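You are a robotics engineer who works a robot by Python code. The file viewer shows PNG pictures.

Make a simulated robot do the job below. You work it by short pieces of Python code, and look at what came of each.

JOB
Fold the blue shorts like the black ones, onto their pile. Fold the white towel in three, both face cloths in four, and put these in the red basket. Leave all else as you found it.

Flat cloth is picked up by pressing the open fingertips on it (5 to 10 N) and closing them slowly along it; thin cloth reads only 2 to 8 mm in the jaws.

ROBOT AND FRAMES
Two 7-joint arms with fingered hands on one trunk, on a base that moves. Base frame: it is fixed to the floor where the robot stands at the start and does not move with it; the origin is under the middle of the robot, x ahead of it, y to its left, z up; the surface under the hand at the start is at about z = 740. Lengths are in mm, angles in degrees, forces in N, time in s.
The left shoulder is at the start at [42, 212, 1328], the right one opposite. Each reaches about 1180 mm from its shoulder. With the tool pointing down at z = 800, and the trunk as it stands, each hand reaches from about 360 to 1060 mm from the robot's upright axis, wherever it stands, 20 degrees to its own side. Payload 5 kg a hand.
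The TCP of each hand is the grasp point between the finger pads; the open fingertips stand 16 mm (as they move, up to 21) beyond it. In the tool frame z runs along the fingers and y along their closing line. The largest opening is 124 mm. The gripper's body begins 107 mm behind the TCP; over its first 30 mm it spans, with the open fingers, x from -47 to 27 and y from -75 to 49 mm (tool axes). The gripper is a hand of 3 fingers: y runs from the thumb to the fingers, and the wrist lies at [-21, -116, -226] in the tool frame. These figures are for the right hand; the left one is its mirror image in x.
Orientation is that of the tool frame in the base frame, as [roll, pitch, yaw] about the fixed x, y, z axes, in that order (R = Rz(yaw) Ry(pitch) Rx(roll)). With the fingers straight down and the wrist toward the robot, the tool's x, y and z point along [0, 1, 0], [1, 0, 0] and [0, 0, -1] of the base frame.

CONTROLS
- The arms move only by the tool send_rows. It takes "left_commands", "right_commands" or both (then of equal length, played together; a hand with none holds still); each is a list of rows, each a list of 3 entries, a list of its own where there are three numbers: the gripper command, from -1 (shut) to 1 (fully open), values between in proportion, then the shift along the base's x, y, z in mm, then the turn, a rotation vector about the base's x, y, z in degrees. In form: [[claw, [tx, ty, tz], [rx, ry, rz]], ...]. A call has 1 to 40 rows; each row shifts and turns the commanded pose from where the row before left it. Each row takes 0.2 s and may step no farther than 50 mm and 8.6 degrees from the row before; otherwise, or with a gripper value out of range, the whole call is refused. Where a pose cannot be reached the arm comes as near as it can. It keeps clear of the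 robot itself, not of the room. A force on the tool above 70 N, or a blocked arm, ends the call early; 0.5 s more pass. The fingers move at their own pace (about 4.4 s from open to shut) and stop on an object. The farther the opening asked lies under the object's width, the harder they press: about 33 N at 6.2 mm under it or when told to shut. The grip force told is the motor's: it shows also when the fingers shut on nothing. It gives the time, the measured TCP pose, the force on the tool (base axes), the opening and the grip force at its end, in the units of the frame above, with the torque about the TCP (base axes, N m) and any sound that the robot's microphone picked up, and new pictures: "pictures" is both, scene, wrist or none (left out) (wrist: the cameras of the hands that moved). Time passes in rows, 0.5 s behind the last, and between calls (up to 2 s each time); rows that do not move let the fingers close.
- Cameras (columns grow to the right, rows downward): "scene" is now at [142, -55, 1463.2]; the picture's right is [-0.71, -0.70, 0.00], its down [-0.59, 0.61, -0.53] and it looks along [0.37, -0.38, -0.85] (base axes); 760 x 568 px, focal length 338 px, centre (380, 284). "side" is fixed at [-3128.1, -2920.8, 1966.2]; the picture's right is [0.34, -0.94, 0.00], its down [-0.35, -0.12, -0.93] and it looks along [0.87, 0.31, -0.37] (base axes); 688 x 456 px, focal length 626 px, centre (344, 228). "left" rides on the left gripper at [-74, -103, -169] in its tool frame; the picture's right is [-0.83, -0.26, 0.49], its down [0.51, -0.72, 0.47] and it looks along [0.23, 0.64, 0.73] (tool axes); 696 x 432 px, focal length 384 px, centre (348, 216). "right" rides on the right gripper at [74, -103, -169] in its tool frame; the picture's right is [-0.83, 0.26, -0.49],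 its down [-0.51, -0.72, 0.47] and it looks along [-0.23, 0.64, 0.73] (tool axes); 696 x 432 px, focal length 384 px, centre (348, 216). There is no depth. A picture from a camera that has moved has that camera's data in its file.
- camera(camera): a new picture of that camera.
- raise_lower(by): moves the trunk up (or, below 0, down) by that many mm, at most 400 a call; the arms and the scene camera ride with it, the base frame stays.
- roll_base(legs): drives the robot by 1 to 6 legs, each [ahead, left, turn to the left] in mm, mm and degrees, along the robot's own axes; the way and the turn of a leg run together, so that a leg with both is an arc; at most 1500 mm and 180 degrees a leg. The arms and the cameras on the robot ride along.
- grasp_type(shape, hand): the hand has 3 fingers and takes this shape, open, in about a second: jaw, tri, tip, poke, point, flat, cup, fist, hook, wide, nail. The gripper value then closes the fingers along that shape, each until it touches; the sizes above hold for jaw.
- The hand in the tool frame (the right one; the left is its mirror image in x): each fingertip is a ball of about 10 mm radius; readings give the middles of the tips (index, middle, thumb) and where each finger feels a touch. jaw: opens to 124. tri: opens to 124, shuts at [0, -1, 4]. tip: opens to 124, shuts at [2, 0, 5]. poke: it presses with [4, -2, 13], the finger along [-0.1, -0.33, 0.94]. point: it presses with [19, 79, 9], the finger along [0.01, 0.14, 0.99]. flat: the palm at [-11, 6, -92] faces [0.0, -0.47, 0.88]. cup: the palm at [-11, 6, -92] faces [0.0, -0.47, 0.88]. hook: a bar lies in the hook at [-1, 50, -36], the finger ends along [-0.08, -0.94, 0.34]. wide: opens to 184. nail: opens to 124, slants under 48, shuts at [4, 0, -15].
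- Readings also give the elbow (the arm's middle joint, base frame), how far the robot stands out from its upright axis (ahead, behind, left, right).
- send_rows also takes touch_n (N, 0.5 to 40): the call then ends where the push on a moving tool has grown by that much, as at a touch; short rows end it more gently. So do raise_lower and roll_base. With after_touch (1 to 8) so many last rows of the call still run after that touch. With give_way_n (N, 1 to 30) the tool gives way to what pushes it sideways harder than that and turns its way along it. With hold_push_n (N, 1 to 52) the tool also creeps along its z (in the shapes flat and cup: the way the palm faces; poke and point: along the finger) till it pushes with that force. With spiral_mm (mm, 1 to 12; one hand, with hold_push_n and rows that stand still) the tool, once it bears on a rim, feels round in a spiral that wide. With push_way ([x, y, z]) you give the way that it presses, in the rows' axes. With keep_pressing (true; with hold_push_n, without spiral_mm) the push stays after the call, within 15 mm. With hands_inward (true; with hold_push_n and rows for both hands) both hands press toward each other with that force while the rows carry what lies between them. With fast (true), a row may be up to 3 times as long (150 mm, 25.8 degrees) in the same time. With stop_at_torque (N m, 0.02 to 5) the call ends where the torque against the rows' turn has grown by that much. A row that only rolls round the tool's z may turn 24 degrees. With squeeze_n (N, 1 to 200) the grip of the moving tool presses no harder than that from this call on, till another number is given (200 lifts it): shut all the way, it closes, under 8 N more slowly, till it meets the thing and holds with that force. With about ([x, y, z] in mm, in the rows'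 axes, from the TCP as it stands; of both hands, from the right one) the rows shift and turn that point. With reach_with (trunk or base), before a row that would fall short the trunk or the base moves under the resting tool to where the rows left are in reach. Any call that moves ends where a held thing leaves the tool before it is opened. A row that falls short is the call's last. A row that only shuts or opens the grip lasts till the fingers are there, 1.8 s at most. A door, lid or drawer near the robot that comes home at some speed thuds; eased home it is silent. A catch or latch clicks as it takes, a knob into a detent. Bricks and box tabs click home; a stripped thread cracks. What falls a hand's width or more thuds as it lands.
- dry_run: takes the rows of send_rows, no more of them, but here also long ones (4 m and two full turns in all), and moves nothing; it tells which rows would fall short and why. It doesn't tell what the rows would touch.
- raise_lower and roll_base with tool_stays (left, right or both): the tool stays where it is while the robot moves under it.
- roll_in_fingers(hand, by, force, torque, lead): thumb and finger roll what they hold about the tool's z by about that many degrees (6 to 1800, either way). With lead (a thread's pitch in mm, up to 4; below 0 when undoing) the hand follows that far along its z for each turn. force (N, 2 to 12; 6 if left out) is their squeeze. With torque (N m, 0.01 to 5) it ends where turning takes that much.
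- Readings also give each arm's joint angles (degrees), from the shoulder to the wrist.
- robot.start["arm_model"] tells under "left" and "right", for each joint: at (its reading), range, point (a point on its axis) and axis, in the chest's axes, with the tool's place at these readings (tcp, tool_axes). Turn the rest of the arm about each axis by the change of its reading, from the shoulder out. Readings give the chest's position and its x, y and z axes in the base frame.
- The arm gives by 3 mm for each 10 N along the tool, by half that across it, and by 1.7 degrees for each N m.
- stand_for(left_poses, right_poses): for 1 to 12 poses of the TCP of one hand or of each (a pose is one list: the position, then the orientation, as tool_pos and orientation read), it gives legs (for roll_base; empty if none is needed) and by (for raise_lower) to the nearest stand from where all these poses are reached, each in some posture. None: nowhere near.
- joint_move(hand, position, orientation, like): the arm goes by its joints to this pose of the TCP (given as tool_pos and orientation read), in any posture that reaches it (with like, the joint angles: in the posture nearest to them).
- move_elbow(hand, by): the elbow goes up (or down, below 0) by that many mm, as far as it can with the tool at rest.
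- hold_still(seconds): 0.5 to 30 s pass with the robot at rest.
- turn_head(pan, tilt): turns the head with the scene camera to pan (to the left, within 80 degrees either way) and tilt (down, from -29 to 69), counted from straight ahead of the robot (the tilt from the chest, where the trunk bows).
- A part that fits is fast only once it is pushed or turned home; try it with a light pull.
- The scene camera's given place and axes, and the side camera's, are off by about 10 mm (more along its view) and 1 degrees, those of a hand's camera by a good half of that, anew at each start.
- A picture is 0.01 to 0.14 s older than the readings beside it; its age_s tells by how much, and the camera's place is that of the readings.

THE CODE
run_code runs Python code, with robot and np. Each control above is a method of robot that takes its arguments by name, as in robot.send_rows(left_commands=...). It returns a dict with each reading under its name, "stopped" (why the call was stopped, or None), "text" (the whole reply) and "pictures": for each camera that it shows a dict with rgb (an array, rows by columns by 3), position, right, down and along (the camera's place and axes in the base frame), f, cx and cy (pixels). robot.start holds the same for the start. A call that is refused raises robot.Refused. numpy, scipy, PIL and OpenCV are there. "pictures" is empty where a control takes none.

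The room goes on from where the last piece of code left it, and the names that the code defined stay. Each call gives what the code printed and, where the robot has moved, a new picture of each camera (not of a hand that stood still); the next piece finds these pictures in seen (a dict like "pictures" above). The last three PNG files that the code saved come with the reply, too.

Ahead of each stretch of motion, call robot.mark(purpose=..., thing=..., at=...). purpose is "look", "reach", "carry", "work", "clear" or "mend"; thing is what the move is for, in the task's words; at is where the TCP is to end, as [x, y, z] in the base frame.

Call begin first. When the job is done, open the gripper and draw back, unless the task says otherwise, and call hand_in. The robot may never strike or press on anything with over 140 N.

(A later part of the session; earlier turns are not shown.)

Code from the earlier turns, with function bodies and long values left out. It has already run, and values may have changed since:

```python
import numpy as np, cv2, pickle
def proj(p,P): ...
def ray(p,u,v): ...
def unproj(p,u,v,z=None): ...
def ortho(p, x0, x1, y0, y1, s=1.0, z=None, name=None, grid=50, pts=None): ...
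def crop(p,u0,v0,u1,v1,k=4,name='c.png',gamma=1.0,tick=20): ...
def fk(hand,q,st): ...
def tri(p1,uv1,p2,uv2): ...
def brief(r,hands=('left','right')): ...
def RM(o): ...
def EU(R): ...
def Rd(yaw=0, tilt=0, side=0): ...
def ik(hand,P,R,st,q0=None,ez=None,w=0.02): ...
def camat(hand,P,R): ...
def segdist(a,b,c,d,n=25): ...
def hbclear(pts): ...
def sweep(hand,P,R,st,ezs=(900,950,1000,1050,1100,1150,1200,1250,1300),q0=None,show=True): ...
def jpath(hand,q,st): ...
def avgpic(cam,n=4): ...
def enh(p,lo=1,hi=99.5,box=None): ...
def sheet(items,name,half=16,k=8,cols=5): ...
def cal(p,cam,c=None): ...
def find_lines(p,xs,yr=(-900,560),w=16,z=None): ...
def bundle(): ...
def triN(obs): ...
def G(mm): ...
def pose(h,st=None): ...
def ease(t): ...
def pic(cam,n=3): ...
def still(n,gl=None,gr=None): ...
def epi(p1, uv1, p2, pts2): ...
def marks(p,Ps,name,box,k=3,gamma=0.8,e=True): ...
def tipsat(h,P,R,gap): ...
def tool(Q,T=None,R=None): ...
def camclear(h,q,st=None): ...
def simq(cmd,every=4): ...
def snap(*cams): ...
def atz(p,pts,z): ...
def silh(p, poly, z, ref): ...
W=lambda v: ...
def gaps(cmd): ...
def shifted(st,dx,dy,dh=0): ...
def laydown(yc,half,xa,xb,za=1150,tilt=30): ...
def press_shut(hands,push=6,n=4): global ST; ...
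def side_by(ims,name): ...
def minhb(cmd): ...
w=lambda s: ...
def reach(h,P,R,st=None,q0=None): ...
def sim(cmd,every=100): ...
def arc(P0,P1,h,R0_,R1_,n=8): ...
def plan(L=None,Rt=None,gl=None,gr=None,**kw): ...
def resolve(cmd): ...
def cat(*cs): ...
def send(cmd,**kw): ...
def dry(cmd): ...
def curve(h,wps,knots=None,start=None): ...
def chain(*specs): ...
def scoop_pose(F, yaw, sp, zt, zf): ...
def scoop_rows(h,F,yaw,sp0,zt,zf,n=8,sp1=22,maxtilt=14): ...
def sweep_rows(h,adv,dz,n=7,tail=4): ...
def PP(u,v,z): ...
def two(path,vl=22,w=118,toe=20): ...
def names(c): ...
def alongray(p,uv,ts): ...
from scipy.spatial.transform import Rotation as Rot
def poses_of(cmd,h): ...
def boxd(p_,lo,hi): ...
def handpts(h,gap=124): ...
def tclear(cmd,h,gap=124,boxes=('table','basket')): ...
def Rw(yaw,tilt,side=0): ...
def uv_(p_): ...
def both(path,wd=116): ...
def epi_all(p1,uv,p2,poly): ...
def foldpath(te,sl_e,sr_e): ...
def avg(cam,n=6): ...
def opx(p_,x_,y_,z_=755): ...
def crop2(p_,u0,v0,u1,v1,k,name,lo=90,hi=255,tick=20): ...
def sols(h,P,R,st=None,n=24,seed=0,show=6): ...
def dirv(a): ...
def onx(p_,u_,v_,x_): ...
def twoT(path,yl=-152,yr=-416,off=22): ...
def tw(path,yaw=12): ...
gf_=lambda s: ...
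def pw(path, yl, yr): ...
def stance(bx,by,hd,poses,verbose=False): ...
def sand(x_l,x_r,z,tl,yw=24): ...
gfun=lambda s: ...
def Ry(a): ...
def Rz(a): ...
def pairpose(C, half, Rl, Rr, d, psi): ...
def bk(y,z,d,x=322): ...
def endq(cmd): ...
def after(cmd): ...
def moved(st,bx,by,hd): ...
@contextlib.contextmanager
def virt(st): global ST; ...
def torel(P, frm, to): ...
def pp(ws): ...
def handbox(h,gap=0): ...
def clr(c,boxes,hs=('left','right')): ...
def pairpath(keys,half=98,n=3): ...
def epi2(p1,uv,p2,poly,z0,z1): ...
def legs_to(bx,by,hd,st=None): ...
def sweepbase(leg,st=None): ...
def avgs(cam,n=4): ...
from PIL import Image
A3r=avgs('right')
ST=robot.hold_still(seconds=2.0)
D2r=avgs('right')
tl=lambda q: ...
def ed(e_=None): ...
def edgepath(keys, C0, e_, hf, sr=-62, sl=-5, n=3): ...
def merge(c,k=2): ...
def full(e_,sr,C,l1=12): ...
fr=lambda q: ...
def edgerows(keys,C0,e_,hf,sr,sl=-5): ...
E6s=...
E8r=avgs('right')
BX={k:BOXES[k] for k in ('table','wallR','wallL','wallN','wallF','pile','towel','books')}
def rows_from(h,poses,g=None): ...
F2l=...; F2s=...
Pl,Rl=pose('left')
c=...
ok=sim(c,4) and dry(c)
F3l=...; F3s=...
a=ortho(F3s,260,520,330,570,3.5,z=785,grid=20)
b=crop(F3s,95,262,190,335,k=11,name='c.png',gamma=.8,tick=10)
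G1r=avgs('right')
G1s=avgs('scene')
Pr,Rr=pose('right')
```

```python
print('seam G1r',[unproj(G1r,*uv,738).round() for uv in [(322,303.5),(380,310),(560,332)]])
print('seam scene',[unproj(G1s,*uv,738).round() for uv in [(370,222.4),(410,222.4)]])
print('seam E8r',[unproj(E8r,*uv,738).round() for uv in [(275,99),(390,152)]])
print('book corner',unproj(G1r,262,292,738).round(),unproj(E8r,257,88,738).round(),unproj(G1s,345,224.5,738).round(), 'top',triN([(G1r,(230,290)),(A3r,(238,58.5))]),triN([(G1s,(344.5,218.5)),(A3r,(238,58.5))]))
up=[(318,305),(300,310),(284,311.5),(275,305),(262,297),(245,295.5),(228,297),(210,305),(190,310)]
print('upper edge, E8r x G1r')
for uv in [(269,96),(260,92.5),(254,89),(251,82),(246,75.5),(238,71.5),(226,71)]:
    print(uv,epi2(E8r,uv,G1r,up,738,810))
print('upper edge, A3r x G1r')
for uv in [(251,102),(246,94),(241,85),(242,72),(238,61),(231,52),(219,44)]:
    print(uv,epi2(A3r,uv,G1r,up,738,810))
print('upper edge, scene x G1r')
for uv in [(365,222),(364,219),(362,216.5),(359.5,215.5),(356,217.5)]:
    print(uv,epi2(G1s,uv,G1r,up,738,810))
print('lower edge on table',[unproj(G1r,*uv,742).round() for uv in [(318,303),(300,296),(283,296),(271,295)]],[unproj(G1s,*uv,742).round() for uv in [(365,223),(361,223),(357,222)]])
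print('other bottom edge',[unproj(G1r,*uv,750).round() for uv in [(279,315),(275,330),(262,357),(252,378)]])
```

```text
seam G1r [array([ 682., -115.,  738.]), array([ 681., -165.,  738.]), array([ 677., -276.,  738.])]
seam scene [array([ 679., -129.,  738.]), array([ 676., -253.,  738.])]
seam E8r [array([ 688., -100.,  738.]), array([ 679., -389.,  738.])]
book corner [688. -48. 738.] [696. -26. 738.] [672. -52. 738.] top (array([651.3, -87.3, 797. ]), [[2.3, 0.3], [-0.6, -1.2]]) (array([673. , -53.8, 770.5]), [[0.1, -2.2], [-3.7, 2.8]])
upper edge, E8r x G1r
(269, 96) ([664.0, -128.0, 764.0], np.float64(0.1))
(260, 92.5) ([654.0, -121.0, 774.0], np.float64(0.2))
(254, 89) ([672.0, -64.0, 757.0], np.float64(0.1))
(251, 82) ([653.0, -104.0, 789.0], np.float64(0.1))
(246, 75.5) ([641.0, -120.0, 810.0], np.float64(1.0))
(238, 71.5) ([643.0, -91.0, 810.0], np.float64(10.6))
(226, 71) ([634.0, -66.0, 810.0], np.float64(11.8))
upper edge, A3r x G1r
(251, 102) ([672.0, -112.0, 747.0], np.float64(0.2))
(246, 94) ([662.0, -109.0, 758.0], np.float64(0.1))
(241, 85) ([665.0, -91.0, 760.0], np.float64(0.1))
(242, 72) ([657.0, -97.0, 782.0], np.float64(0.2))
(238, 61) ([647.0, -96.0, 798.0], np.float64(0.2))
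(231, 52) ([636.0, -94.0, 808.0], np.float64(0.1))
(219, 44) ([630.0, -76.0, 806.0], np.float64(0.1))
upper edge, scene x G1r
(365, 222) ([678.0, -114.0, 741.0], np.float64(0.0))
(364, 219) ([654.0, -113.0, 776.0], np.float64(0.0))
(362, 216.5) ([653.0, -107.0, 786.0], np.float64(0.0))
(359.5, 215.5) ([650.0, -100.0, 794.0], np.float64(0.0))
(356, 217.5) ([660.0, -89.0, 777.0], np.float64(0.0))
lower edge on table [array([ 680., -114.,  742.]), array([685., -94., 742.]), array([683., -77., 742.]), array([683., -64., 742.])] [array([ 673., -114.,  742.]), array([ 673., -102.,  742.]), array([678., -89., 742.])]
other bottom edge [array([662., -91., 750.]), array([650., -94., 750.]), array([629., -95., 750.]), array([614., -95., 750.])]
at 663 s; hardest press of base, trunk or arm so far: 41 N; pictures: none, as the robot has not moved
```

```python
Rq=Rw(2,6,66)
Tq=np.array([667,-96,769.])
c=plan(Rt=[([665,-150,786],Rw(3,4,63)),(Tq,Rq)],gr=G(34),L=[([360,200,985],Rw(-14,18,-30)),([410,40,975],Rw(-22,0,-58))],gl=G(30),v=34,knots=[0,.5,1])
ok=sim(c,3) and dry(c);clr(c,BX)
```

```text
left 2 [315. 307. 984.] [-64.  82.  55. 117.  43.  -3.  47.] elb [-259.  532. 1300.]
   right 2 [ 658. -178.  797.] [ 63.  11. -31.  38.  96. -42. -12.] elb [ 131. -441. 1018.]
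   left 5 [349. 228. 985.] [-60.  93.  51. 112. 144.  -9. -40.] elb [-168.  530. 1316.]
   right 5 [ 664. -158.  789.] [ 64.   6. -26.  30. 101. -43. -23.] elb [ 141. -409. 1024.]
   left 8 [380. 141. 985.] [-65. 106.  56. 104. 163. -19. -42.] elb [ -67.  506. 1325.]
   right 8 [ 666. -132.  780.] [ 67.   2. -22.  22. 105. -43. -32.] elb [ 154. -378. 1037.]
   left 11 [395.  58. 999.] [-65. 116.  56.  99. 163. -27. -26.] elb [  14.  469. 1335.]
   right 11 [ 665. -103.  772.] [ 71.  -2. -17.   9. 110. -44. -44.] elb [ 176. -344. 1070.]
   left 13 [ 397.   39. 1003.] [-65. 118.  56.  99. 163. -28. -22.] elb [  29.  460. 1337.]
   right 13 [664. -96. 771.] [ 71.  -2. -16.   9. 110. -44. -45.] elb [ 175. -341. 1069.]
  rows 14 {'err': np.float64(31.2), 'hb': 575, 'arms': 268, 'cam': 57, 'low': 35}
  left [129, 129, 129, 132, 138, 148, 152, 153, 152, 147, 143, 139, 137, 136] (129, 'wallR', (0, -25, 3))
  right [35, 34, 33, 31, 28, 25, 23, 20, 17, 14, 11, 9, 7, 7] (7, 'table', (-16, 27, 4))
at 663 s; hardest press of base, trunk or arm so far: 41 N; pictures: none, as the robot has not moved
```

```python
Rq=Rw(-10,5,64)
cR=plan(Rt=[([658,-150,786],Rw(-7,3,62)),(Tq,Rq)],gr=G(34),v=22)
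print(sim(cR),dry(cR))
for wps in ([([385,270,990],Rw(-8,12,-10)),([430,130,980],Rw(-14,4,-30)),([420,20,970],Rw(-22,0,-58))],
            [([370,250,990],Rw(-4,8,0)),([420,120,980],Rw(-12,0,-20)),([420,20,970],Rw(-22,0,-58))]):
    cL=plan(L=wps,gl=G(30));print(sim(cL,3),dry(cL))
```

```text
right 7 [667. -96. 769.] [ 57.   3. -26.  40.  97. -24. -15.] elb [  99. -376.  976.]
  rows 8 {'err': 0, 'hb': 573, 'arms': 525, 'cam': 74, 'low': 42}
8 rows: every row is in reach
True True
   left 2 [337. 318. 987.] [-53.  84.  48. 117.  43. -12.  47.] elb [-241.  533. 1295.]
   left 5 [400. 242. 989.] [-51. 101.  47. 110.  72. -20.  36.] elb [-108.  519. 1345.]
   left 8 [430. 136. 980.] [-65. 111.  59. 103. 112. -19.  10.] elb [ -21.  487. 1336.]
   left 11 [426.  59. 978.] [-65. 119.  55.  97. 163. -23. -28.] elb [  36.  456. 1337.]
   left 14 [407.  21. 999.] [-65. 121.  56.  98. 163. -26. -22.] elb [  45.  449. 1339.]
   left 15 [ 406.   19. 1001.] [-65. 121.  56.  98. 163. -26. -21.] elb [  45.  449. 1339.]
  rows 16 {'err': np.float64(33.9), 'hb': 574, 'arms': 308, 'cam': 79, 'low': 113}
16 rows: every row is in reach
False True
   left 2 [319. 321. 986.] [-47.  80.  43. 120.  34. -16.  51.] elb [-270.  529. 1277.]
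   left 5 [366. 257. 990.] [-46.  98.  44. 120.  41. -37.  61.] elb [-130.  524. 1344.]
   left 8 [413. 155. 983.] [-49. 113.  44. 111.  66. -26.  54.] elb [ -20.  483. 1387.]
   left 11 [420.  82. 977.] [-62. 116.  57. 104. 108. -21.  20.] elb [  14.  469. 1348.]
   left 14 [418.  34. 977.] [-65. 121.  54.  98. 163. -22. -26.] elb [  47.  448. 1338.]
   left 17 [407.  20. 999.] [-65. 121.  56.  98. 163. -26. -22.] elb [  46.  449. 1339.]
   left 18 [ 406.   19. 1001.] [-65. 121.  56.  98. 163. -26. -21.] elb [  45.  449. 1339.]
  rows 19 {'err': np.float64(33.9), 'hb': 574, 'arms': 308, 'cam': 72, 'low': 113}
19 rows: every row is in reach
False True
at 663 s; hardest press of base, trunk or arm so far: 41 N; pictures: scene, side
```

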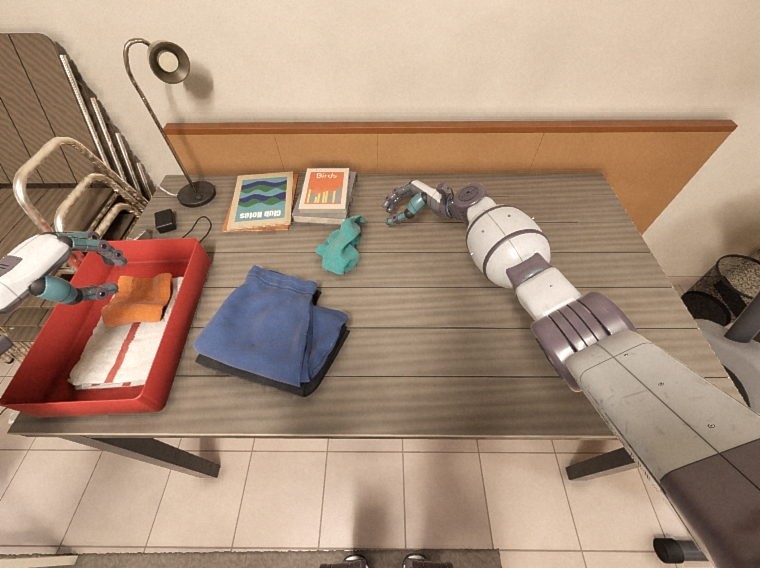

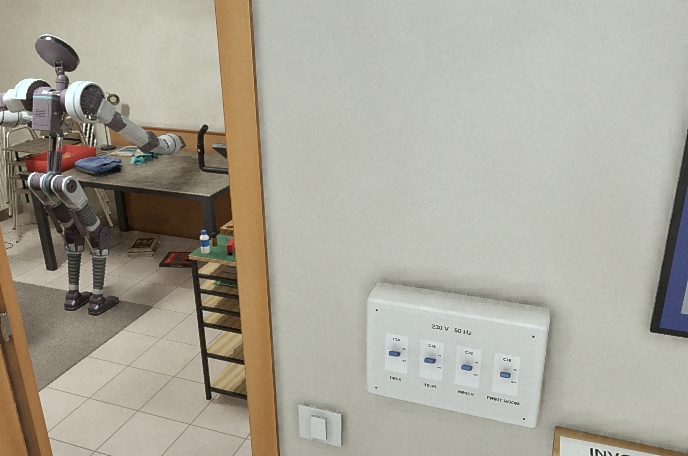

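```python
Pw=np.array([420,-20,965.]);Rwl=Rw(-22,0,-58)
qg=reach('left',Pw,Rwl,q0=np.array([52,50,-52,100,115,-28,5.]))
q0=np.array(ST['left_joint angles']);low=[]
for s in np.linspace(0,1,9):
    t,Rt,p_=fk('left',q0+(qg-q0)*s,ST);print(t.round(),'elb',p_[3].round(),'wr',p_[5].round());low.append(min(t[2],p_[5][2]-58))
ori=Rot.from_matrix(Rwl).as_euler('xyz',degrees=True)
if min(low)>880:
    robot.mark(purpose='reach',thing='teal face cloth',at=Pw.tolist())
    ST=robot.joint_move(hand='left',position=Pw.tolist(),orientation=ori.tolist(),like=qg.round(1).tolist());brief(ST,['left'])
    robot.mark(purpose='reach',thing='teal face cloth',at=Tq.tolist())
    cR=plan(Rt=[([658,-150,786],Rw(-7,3,62)),(Tq,Rq)],gr=G(34),v=20)
    if sim(cR): send(cR)
    G2r=avgs('right');G2s=avgs('scene')
    a=crop(G2r,250,200,440,390,k=5,name='r.png',gamma=.7,tick=10)
    b=crop(G2s,330,185,410,250,k=11,name='c.png',gamma=.8,tick=10)
    side_by([a,b],'c.png')
```

```text
left [420. -20. 965.] [ 59.  52. -52.  93. 118. -43.   4.] err 0.0 0.0 elb [  -3.  415. 1104.] wr [ 388.  211. 1066.] cam 83 hb 1070
[299. 340. 983.] elb [-307.  523. 1263.] wr [  98.  420. 1117.]
[304. 361. 952.] elb [-310.  516. 1225.] wr [ 104.  431. 1093.]
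[313. 354. 918.] elb [-300.  506. 1184.] wr [ 120.  430. 1066.]
[328. 321. 889.] elb [-276.  495. 1144.] wr [ 147.  415. 1040.]
[350. 265. 871.] elb [-238.  482. 1110.] wr [ 186.  389. 1021.]
[374. 194. 870.] elb [-189.  467. 1085.] wr [ 233.  352. 1011.]
[395. 118. 887.] elb [-130.  451. 1075.] wr [ 285.  308. 1015.]
[411.  44. 920.] elb [ -67.  433. 1080.] wr [ 338.  260. 1034.]
[420. -20. 965.] elb [  -3.  415. 1104.] wr [ 388.  211. 1066.]
at 663 s; hardest press of base, trunk or arm so far: 41 N; pictures: none, as the robot has not moved
```

```python
Pw=np.array([410,-40,975.])
qg=reach('left',Pw,Rwl,q0=np.array([52,50,-52,100,115,-28,5.]))
robot.mark(purpose='reach',thing='teal face cloth',at=Pw.tolist())
try:
    ST=robot.joint_move(hand='left',position=Pw.tolist(),orientation=ori.tolist(),like=qg.round(1).tolist());brief(ST,['left'])
except robot.Refused as e: print('refused',e)
robot.mark(purpose='reach',thing='teal face cloth',at=Tq.tolist())
cR=plan(Rt=[([658,-150,786],Rw(-7,3,62)),(Tq,Rq)],gr=G(34),v=20)
if sim(cR): send(cR)
G2r=avgs('right');G2s=avgs('scene')
a=crop(G2r,250,200,440,390,k=5,name='r.png',gamma=.7,tick=10)
b=crop(G2s,330,185,410,250,k=11,name='c.png',gamma=.8,tick=10)
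side_by([a,b],'c.png')
```

```text
left [410. -40. 975.] [ 59.  53. -53.  96. 116. -41.   8.] err 0.0 0.0 elb [  -2.  417. 1107.] wr [ 378.  191. 1076.] cam 88 hb 1070
t 669.7 stopped: None | base [-271.0, -161.4, -0.2] chest [-246.9, -157.4, 1332.8]
  left pos [410.2, -40.0, 975.3] ori [179.8, 57.8, 67.8] F [-0.1, 1.0, -0.2] gap 31.4 gf 0.1 elb [-5.2, 412.0, 1098.1] q [57.4, 51.9, -50.4, 96.1, 113.4, -42.7, 8.8]
  > hardest press of base, trunk or arm so far: 41 N
  > stops so far: 1
   right 8 [667. -96. 769.] [ 57.   3. -26.  40.  97. -24. -16.] elb [  99. -376.  977.]
  rows 9 {'err': 0, 'hb': 573, 'arms': 171, 'cam': 74, 'low': 42}
t 672.0 stopped: None | base [-271.0, -161.4, -0.2] chest [-247.0, -157.6, 1332.8]
  right pos [666.8, -95.8, 769.3] ori [169.5, -63.9, 89.4] F [-0.2, -0.4, 0.3] gap 34.4 gf 0.1 elb [99.8, -377.8, 977.9] q [57.1, 2.8, -26.7, 39.7, 97.7, -23.6, -15.0]
  > right joints allow a turn about the tool's z of: [0.0, 0.0]
  > hardest press of base, trunk or arm so far: 41 N
  > stops so far: 1
at 672 s; hardest press of base, trunk or arm so far: 41 N; pictures: scene, right, left, side, r.png, c.png
```

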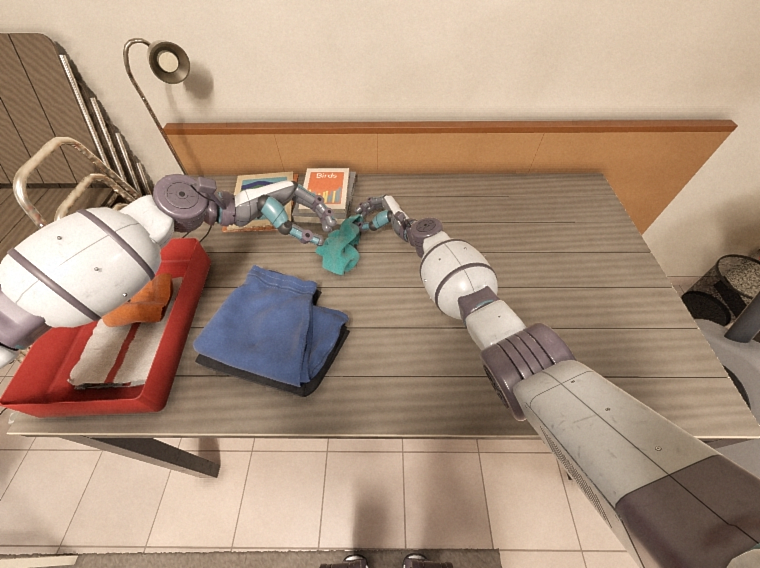

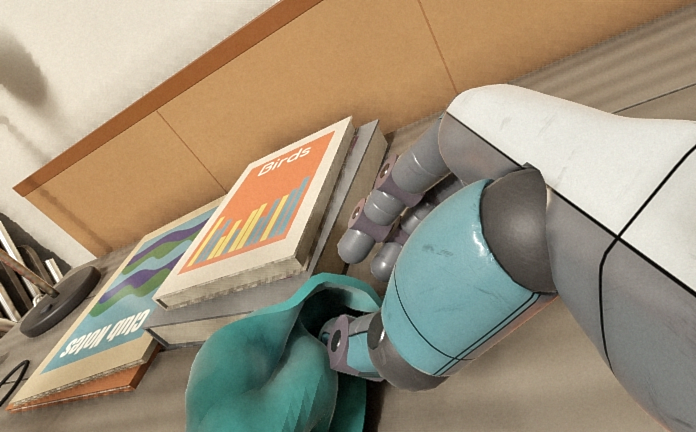

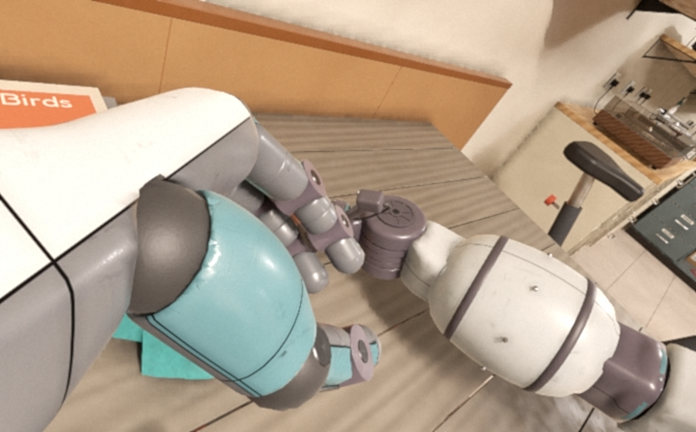

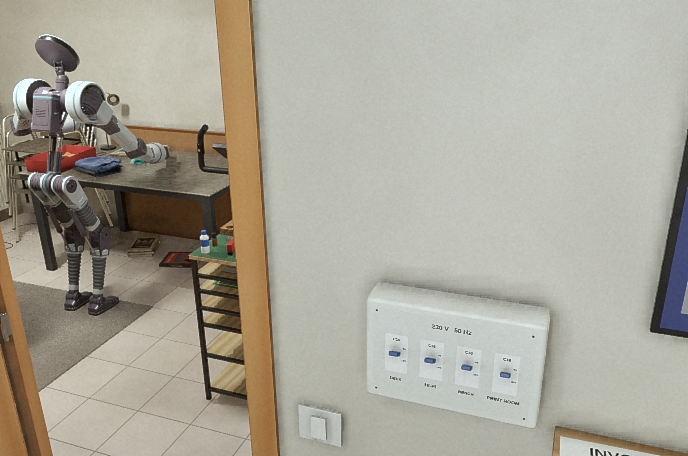

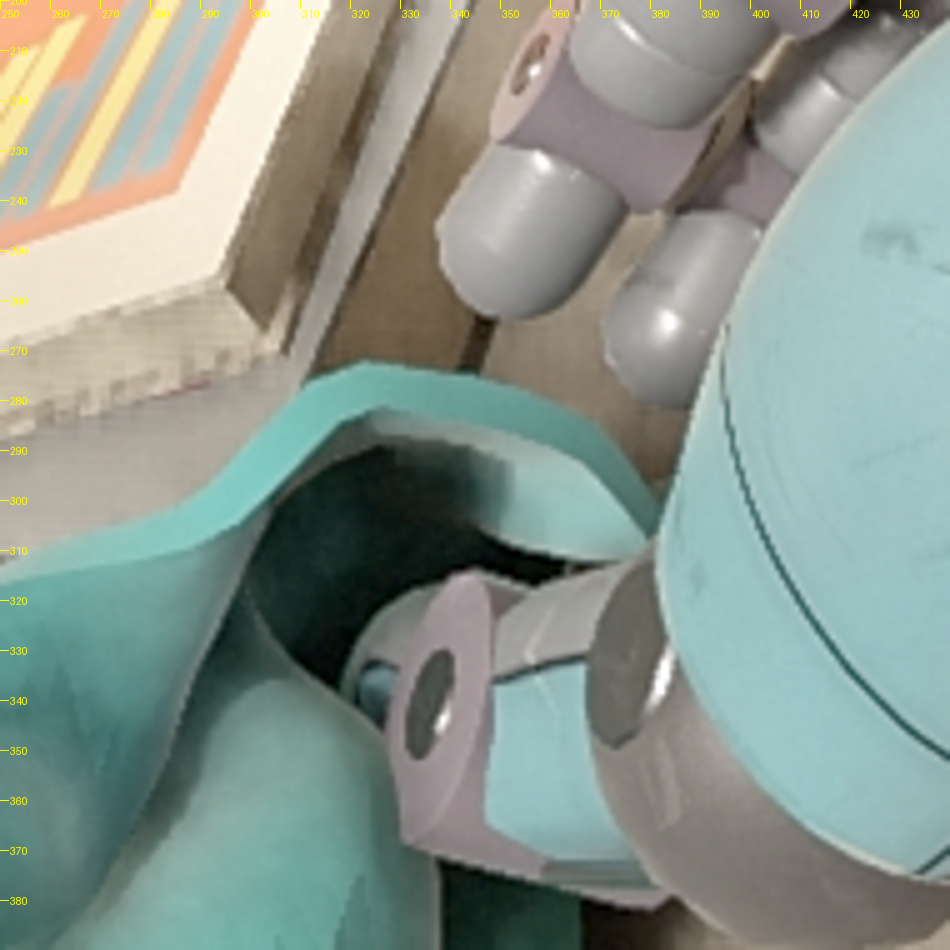

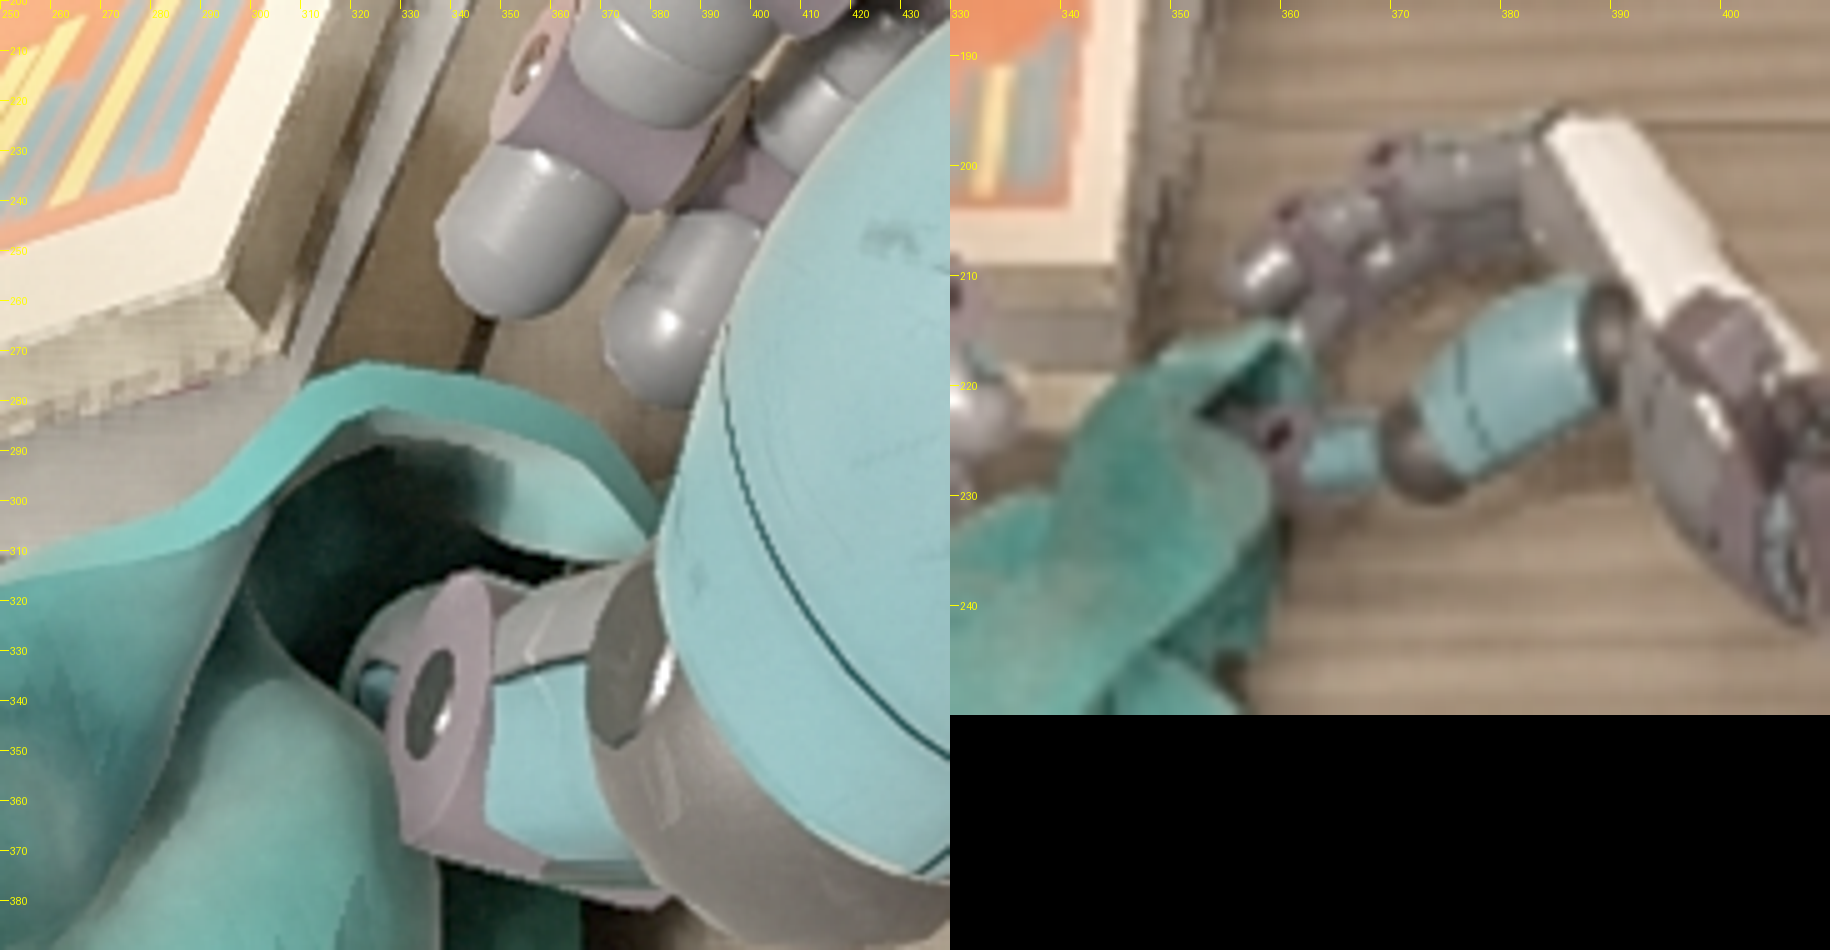

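```python
robot.mark(purpose='reach',thing='teal face cloth',at=Tq.tolist())
send({'right_commands':[[-1,[0,0,0],[0,0,0]]]});print(ST['right_fingertips'])
G3r=snap('right')[0]
crop(G3r,250,200,440,390,k=5,name='r.png',gamma=.7,tick=10)
c=plan(Rt=[([635,-92,850],Rw(-4,4,52)),([565,-140,1020],Rw(14,6,22)),([480,-260,1100],Rw(38,6,-4)),([410,-320,1112],Rw(55,6,-20))],
       L=[([410,-40,975],Rwl),([408,-45,973],Rwl),([400,-95,958],Rw(-22,0,-63)),([395,-150,940],Rw(-22,0,-70))],knots=[0,.2,.55,.8,1],v=36,w=6,tail=2)
print(sim(c,4),dry(c))
```

```text
t 674.1 stopped: None | base [-271.0, -161.4, -0.2] chest [-247.0, -157.5, 1332.7]
  right pos [666.7, -95.9, 769.1] ori [169.5, -63.8, 89.4] F [-0.1, -0.2, 0.4] gap 0.0 gf 33.0 elb [100.1, -377.9, 977.1] q [57.1, 2.8, -26.8, 39.8, 97.6, -23.5, -14.9]
  > right joints allow a turn about the tool's z of: [0.0, 0.0]
  > hardest press of base, trunk or arm so far: 41 N
  > stops so far: 1
[[9.9, 5.1, 6.1], [-15.0, 2.4, 3.8], [-0.9, -12.8, 4.1]]
   left 3 [410. -40. 975.] [ 57.  52. -50.  96. 113. -43.   9.] elb [  -5.  412. 1097.]
   right 3 [660. -94. 787.] [ 57.   7. -34.  47.  88. -22.   1.] elb [  97. -408.  977.]
   left 7 [410. -40. 975.] [ 57.  52. -50.  96. 114. -43.   9.] elb [  -5.  412. 1097.]
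   right 7 [637. -92. 845.] [ 58.  13. -39.  63.  59. -30.  33.] elb [  95. -455.  983.]
   left 11 [409. -41. 975.] [ 57.  52. -50.  96. 113. -43.   9.] elb [  -5.  412. 1097.]
   right 11 [ 605. -105.  933.] [ 62.  19. -43.  78.  48. -47.  40.] elb [ 113. -501. 1016.]
   left 15 [408. -45. 973.] [ 57.  52. -51.  96. 113. -42.   9.] elb [  -5.  411. 1096.]
   right 15 [ 566. -139. 1018.] [ 69.  24. -46.  89.  48. -63.  37.] elb [ 136. -546. 1070.]
   left 19 [403. -75. 964.] [ 56.  49. -51.  96. 114. -40.   9.] elb [-1.000e+00  3.970e+02  1.078e+03]
   right 19 [ 508. -223. 1084.] [ 74.  35. -48. 102.  54. -71.  21.] elb [ 122. -626. 1125.]
   left 23 [ 398. -119.  950.] [ 54.  45. -51.  95. 115. -38.   9.] elb [   4.  372. 1051.]
   right 23 [ 448. -292. 1108.] [ 74.  46. -48. 114.  58. -71.   6.] elb [  75. -698. 1155.]
   left 27 [ 395. -146.  941.] [ 52.  42. -51.  94. 117. -37.   7.] elb [   7.  352. 1032.]
   right 27 [ 414. -317. 1112.] [ 73.  52. -48. 121.  59. -68.  -1.] elb [  41. -732. 1167.]
   left 31 [ 395. -150.  940.] [ 52.  42. -51.  94. 117. -37.   7.] elb [   7.  349. 1030.]
   right 31 [ 410. -320. 1112.] [ 73.  53. -48. 121.  59. -68.  -2.] elb [  37. -736. 1168.]
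  rows 32 {'err': 0, 'hb': 282, 'arms': 121, 'cam': 57, 'low': 44}
32 rows: every row is in reach
True True
at 674 s; hardest press of base, trunk or arm so far: 41 N; pictures: scene, right, side, r.png
```

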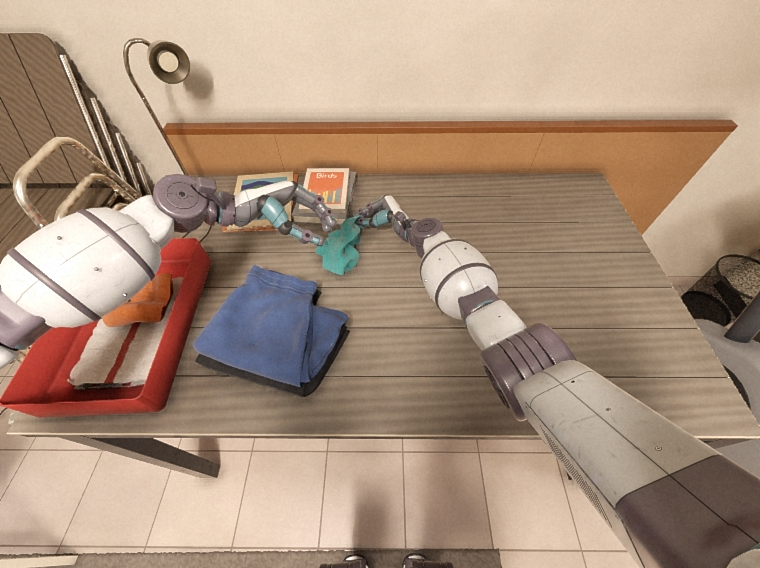

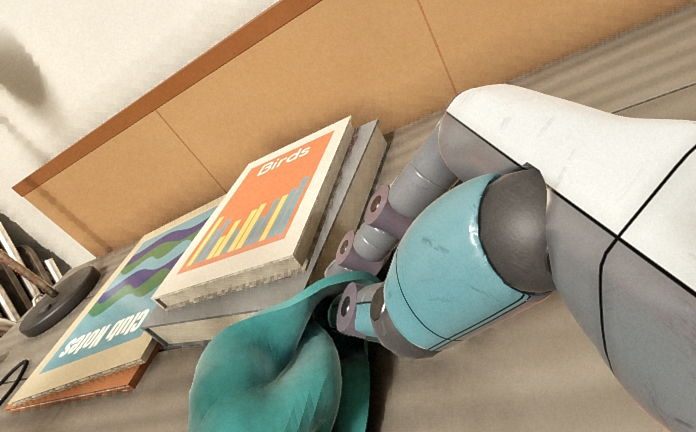

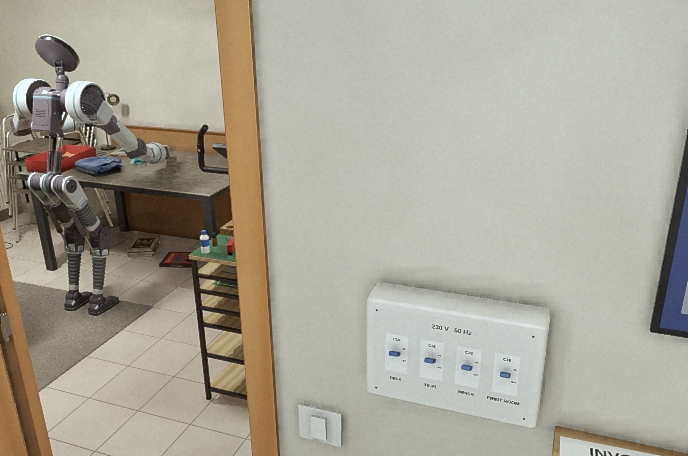

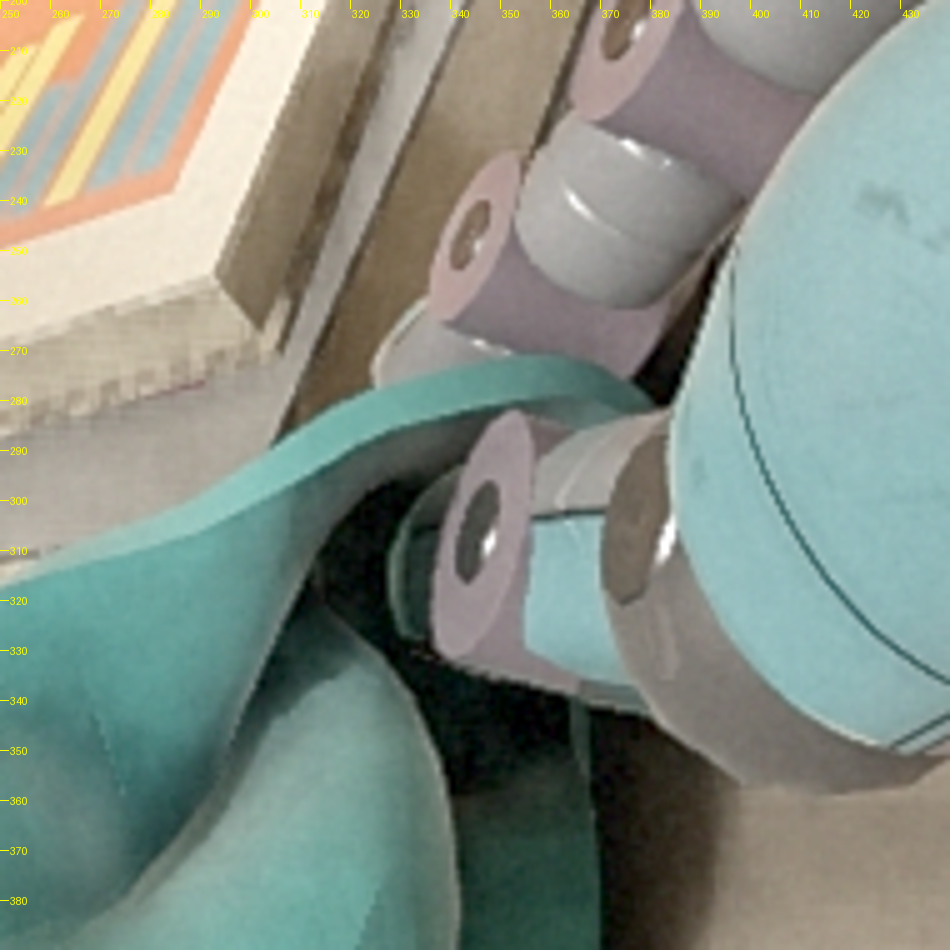

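```python
c=plan(Rt=[([635,-92,850],Rw(-4,4,52)),([565,-140,1020],Rw(4,10,26)),([490,-260,1100],Rw(0,14,8)),([440,-320,1112],Rw(-8,16,0))],
       L=[([410,-40,975],Rwl),([408,-45,973],Rwl),([398,-95,958],Rw(-20,0,-63)),([385,-150,940],Rw(-16,0,-68))],knots=[0,.2,.55,.8,1],v=34,w=6,tail=2)
if sim(c,8) and dry(c):
    robot.mark(purpose='carry',thing='teal face cloth',at=[440,-320,1112])
    send(c);print(ST['right_fingertips'])
    H1s,H1r,H1l=snap('scene','right','left')
    crop(H1s,370,130,520,330,k=5,name='c.png',tick=10,gamma=.8)
```

```text
left 7 [410. -40. 975.] [ 57.  52. -50.  96. 114. -43.   9.] elb [  -5.  412. 1097.]
   right 7 [637. -92. 845.] [ 58.  13. -39.  63.  59. -30.  33.] elb [  95. -455.  983.]
   left 15 [408. -45. 973.] [ 57.  52. -51.  96. 113. -42.   9.] elb [  -5.  411. 1096.]
   right 15 [ 566. -139. 1018.] [ 64.  23. -42.  94.  36. -62.  48.] elb [ 111. -537. 1033.]
   left 23 [ 393. -119.  950.] [ 54.  47. -53.  99. 111. -32.  14.] elb [  -5.  385. 1059.]
   right 23 [ 466. -292. 1108.] [ 66.  38. -42. 119.  25. -89.  55.] elb [  80. -645. 1085.]
   left 31 [ 385. -150.  940.] [ 52.  45. -54. 100. 109. -27.  17.] elb [  -5.  373. 1045.]
   right 31 [ 440. -320. 1112.] [ 66.  40. -43. 124.  20. -96.  57.] elb [  72. -658. 1090.]
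  rows 32 {'err': 0, 'hb': 370, 'arms': 117, 'cam': 83, 'low': 44}
32 rows: every row is in reach
t 680.7 stopped: None | base [-271.0, -161.4, -0.2] chest [-247.1, -157.5, 1332.8]
  left pos [385.4, -149.8, 940.0] ori [-179.5, 68.0, 74.4] F [0.2, 1.0, -0.1] gap 31.4 gf 0.2 elb [-5.1, 371.9, 1044.1] q [52.2, 45.3, -54.1, 99.8, 108.6, -27.8, 17.1]
  right pos [439.9, -320.2, 1112.2] ori [164.1, 0.0, 82.4] F [0.1, 0.3, -0.4] gap 0.0 gf 33.1 elb [75.1, -675.3, 1116.0] q [69.3, 42.5, -47.9, 123.8, 22.8, -93.8, 60.4]
  > left joints allow a turn about the tool's z of: [170.0, -190.0]
  > right joints allow a turn about the tool's z of: [30.0, -240.0]
  > hardest press of base, trunk or arm so far: 41 N
  > stops so far: 1
[[9.9, 5.1, 6.1], [-14.8, 4.5, 3.7], [-1.1, -12.4, 3.6]]
at 681 s; hardest press of base, trunk or arm so far: 41 N; pictures: scene, right, left, side, c.png
```

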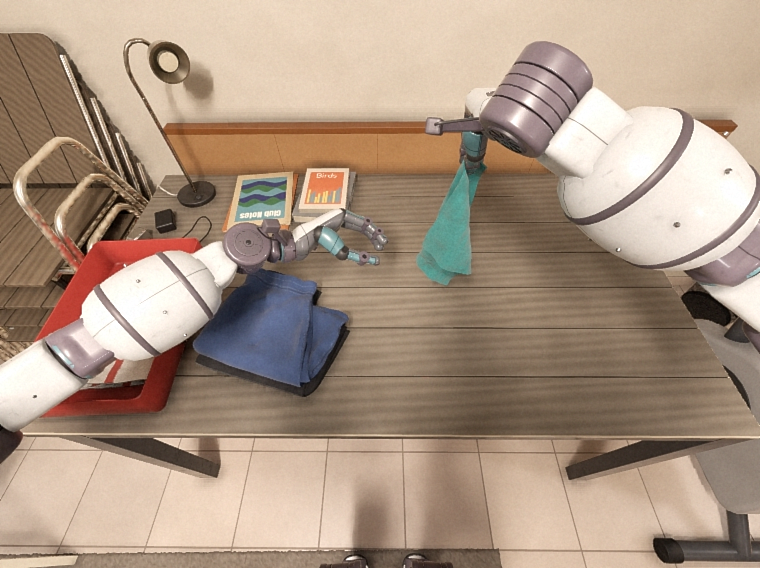

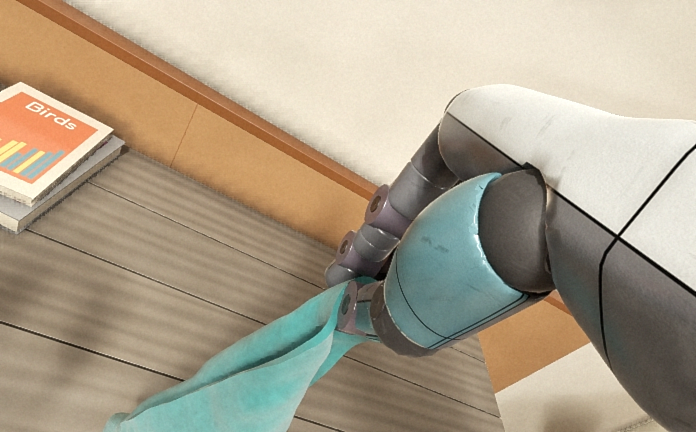

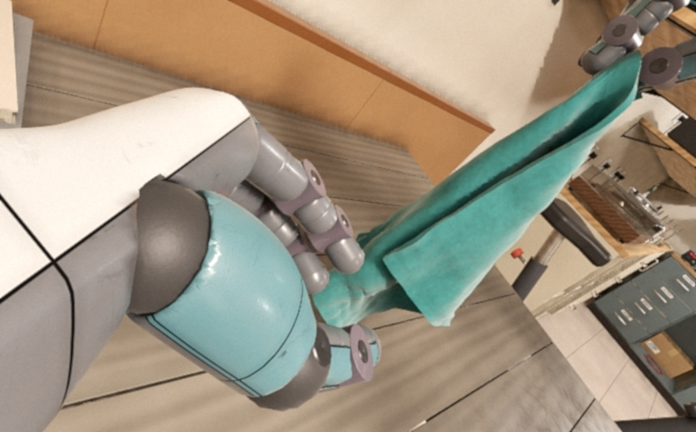

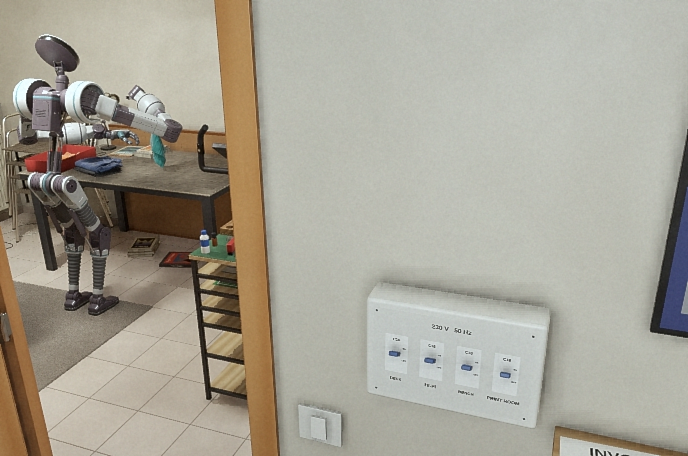

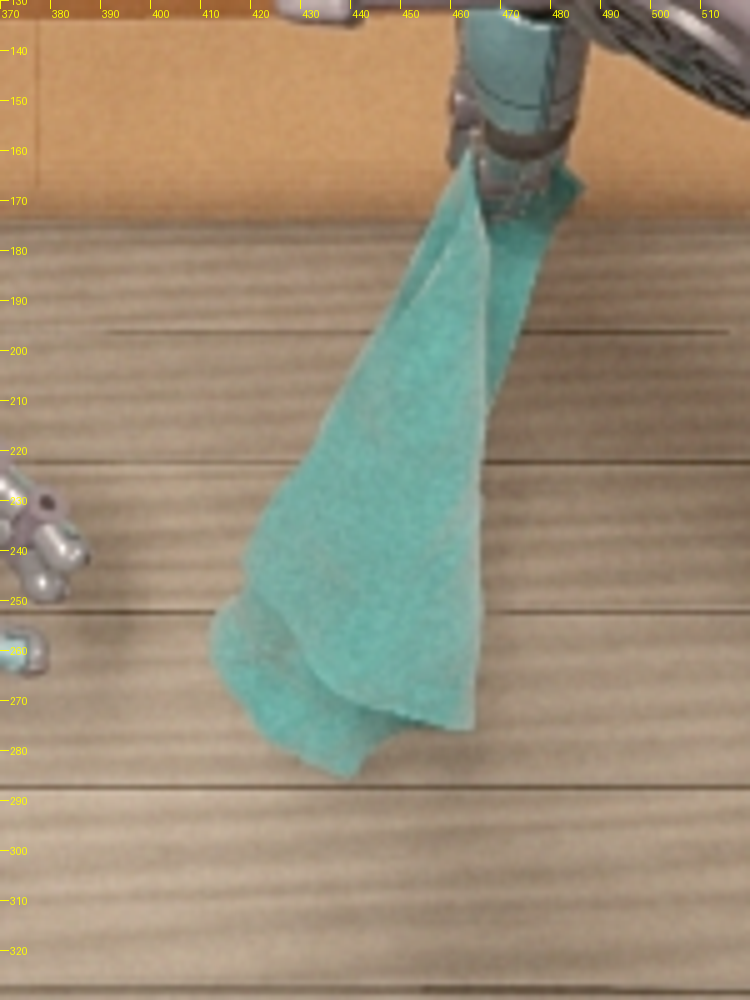

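```python
H2s,H2r,H2l=avgs('scene'),avgs('right'),avgs('left')
crop(H2l,300,40,660,350,k=4,name='l.png',gamma=.7)
a=crop(H2s,400,155,490,295,k=7,name='c.png',tick=10,gamma=1.0)
b=crop(H2r,80,270,380,432,k=4,name='r.png',gamma=1.0)
side_by([a,b],'c.png')
```

```text
at 686 s; hardest press of base, trunk or arm so far: 41 N; pictures: l.png, r.png, c.png
```

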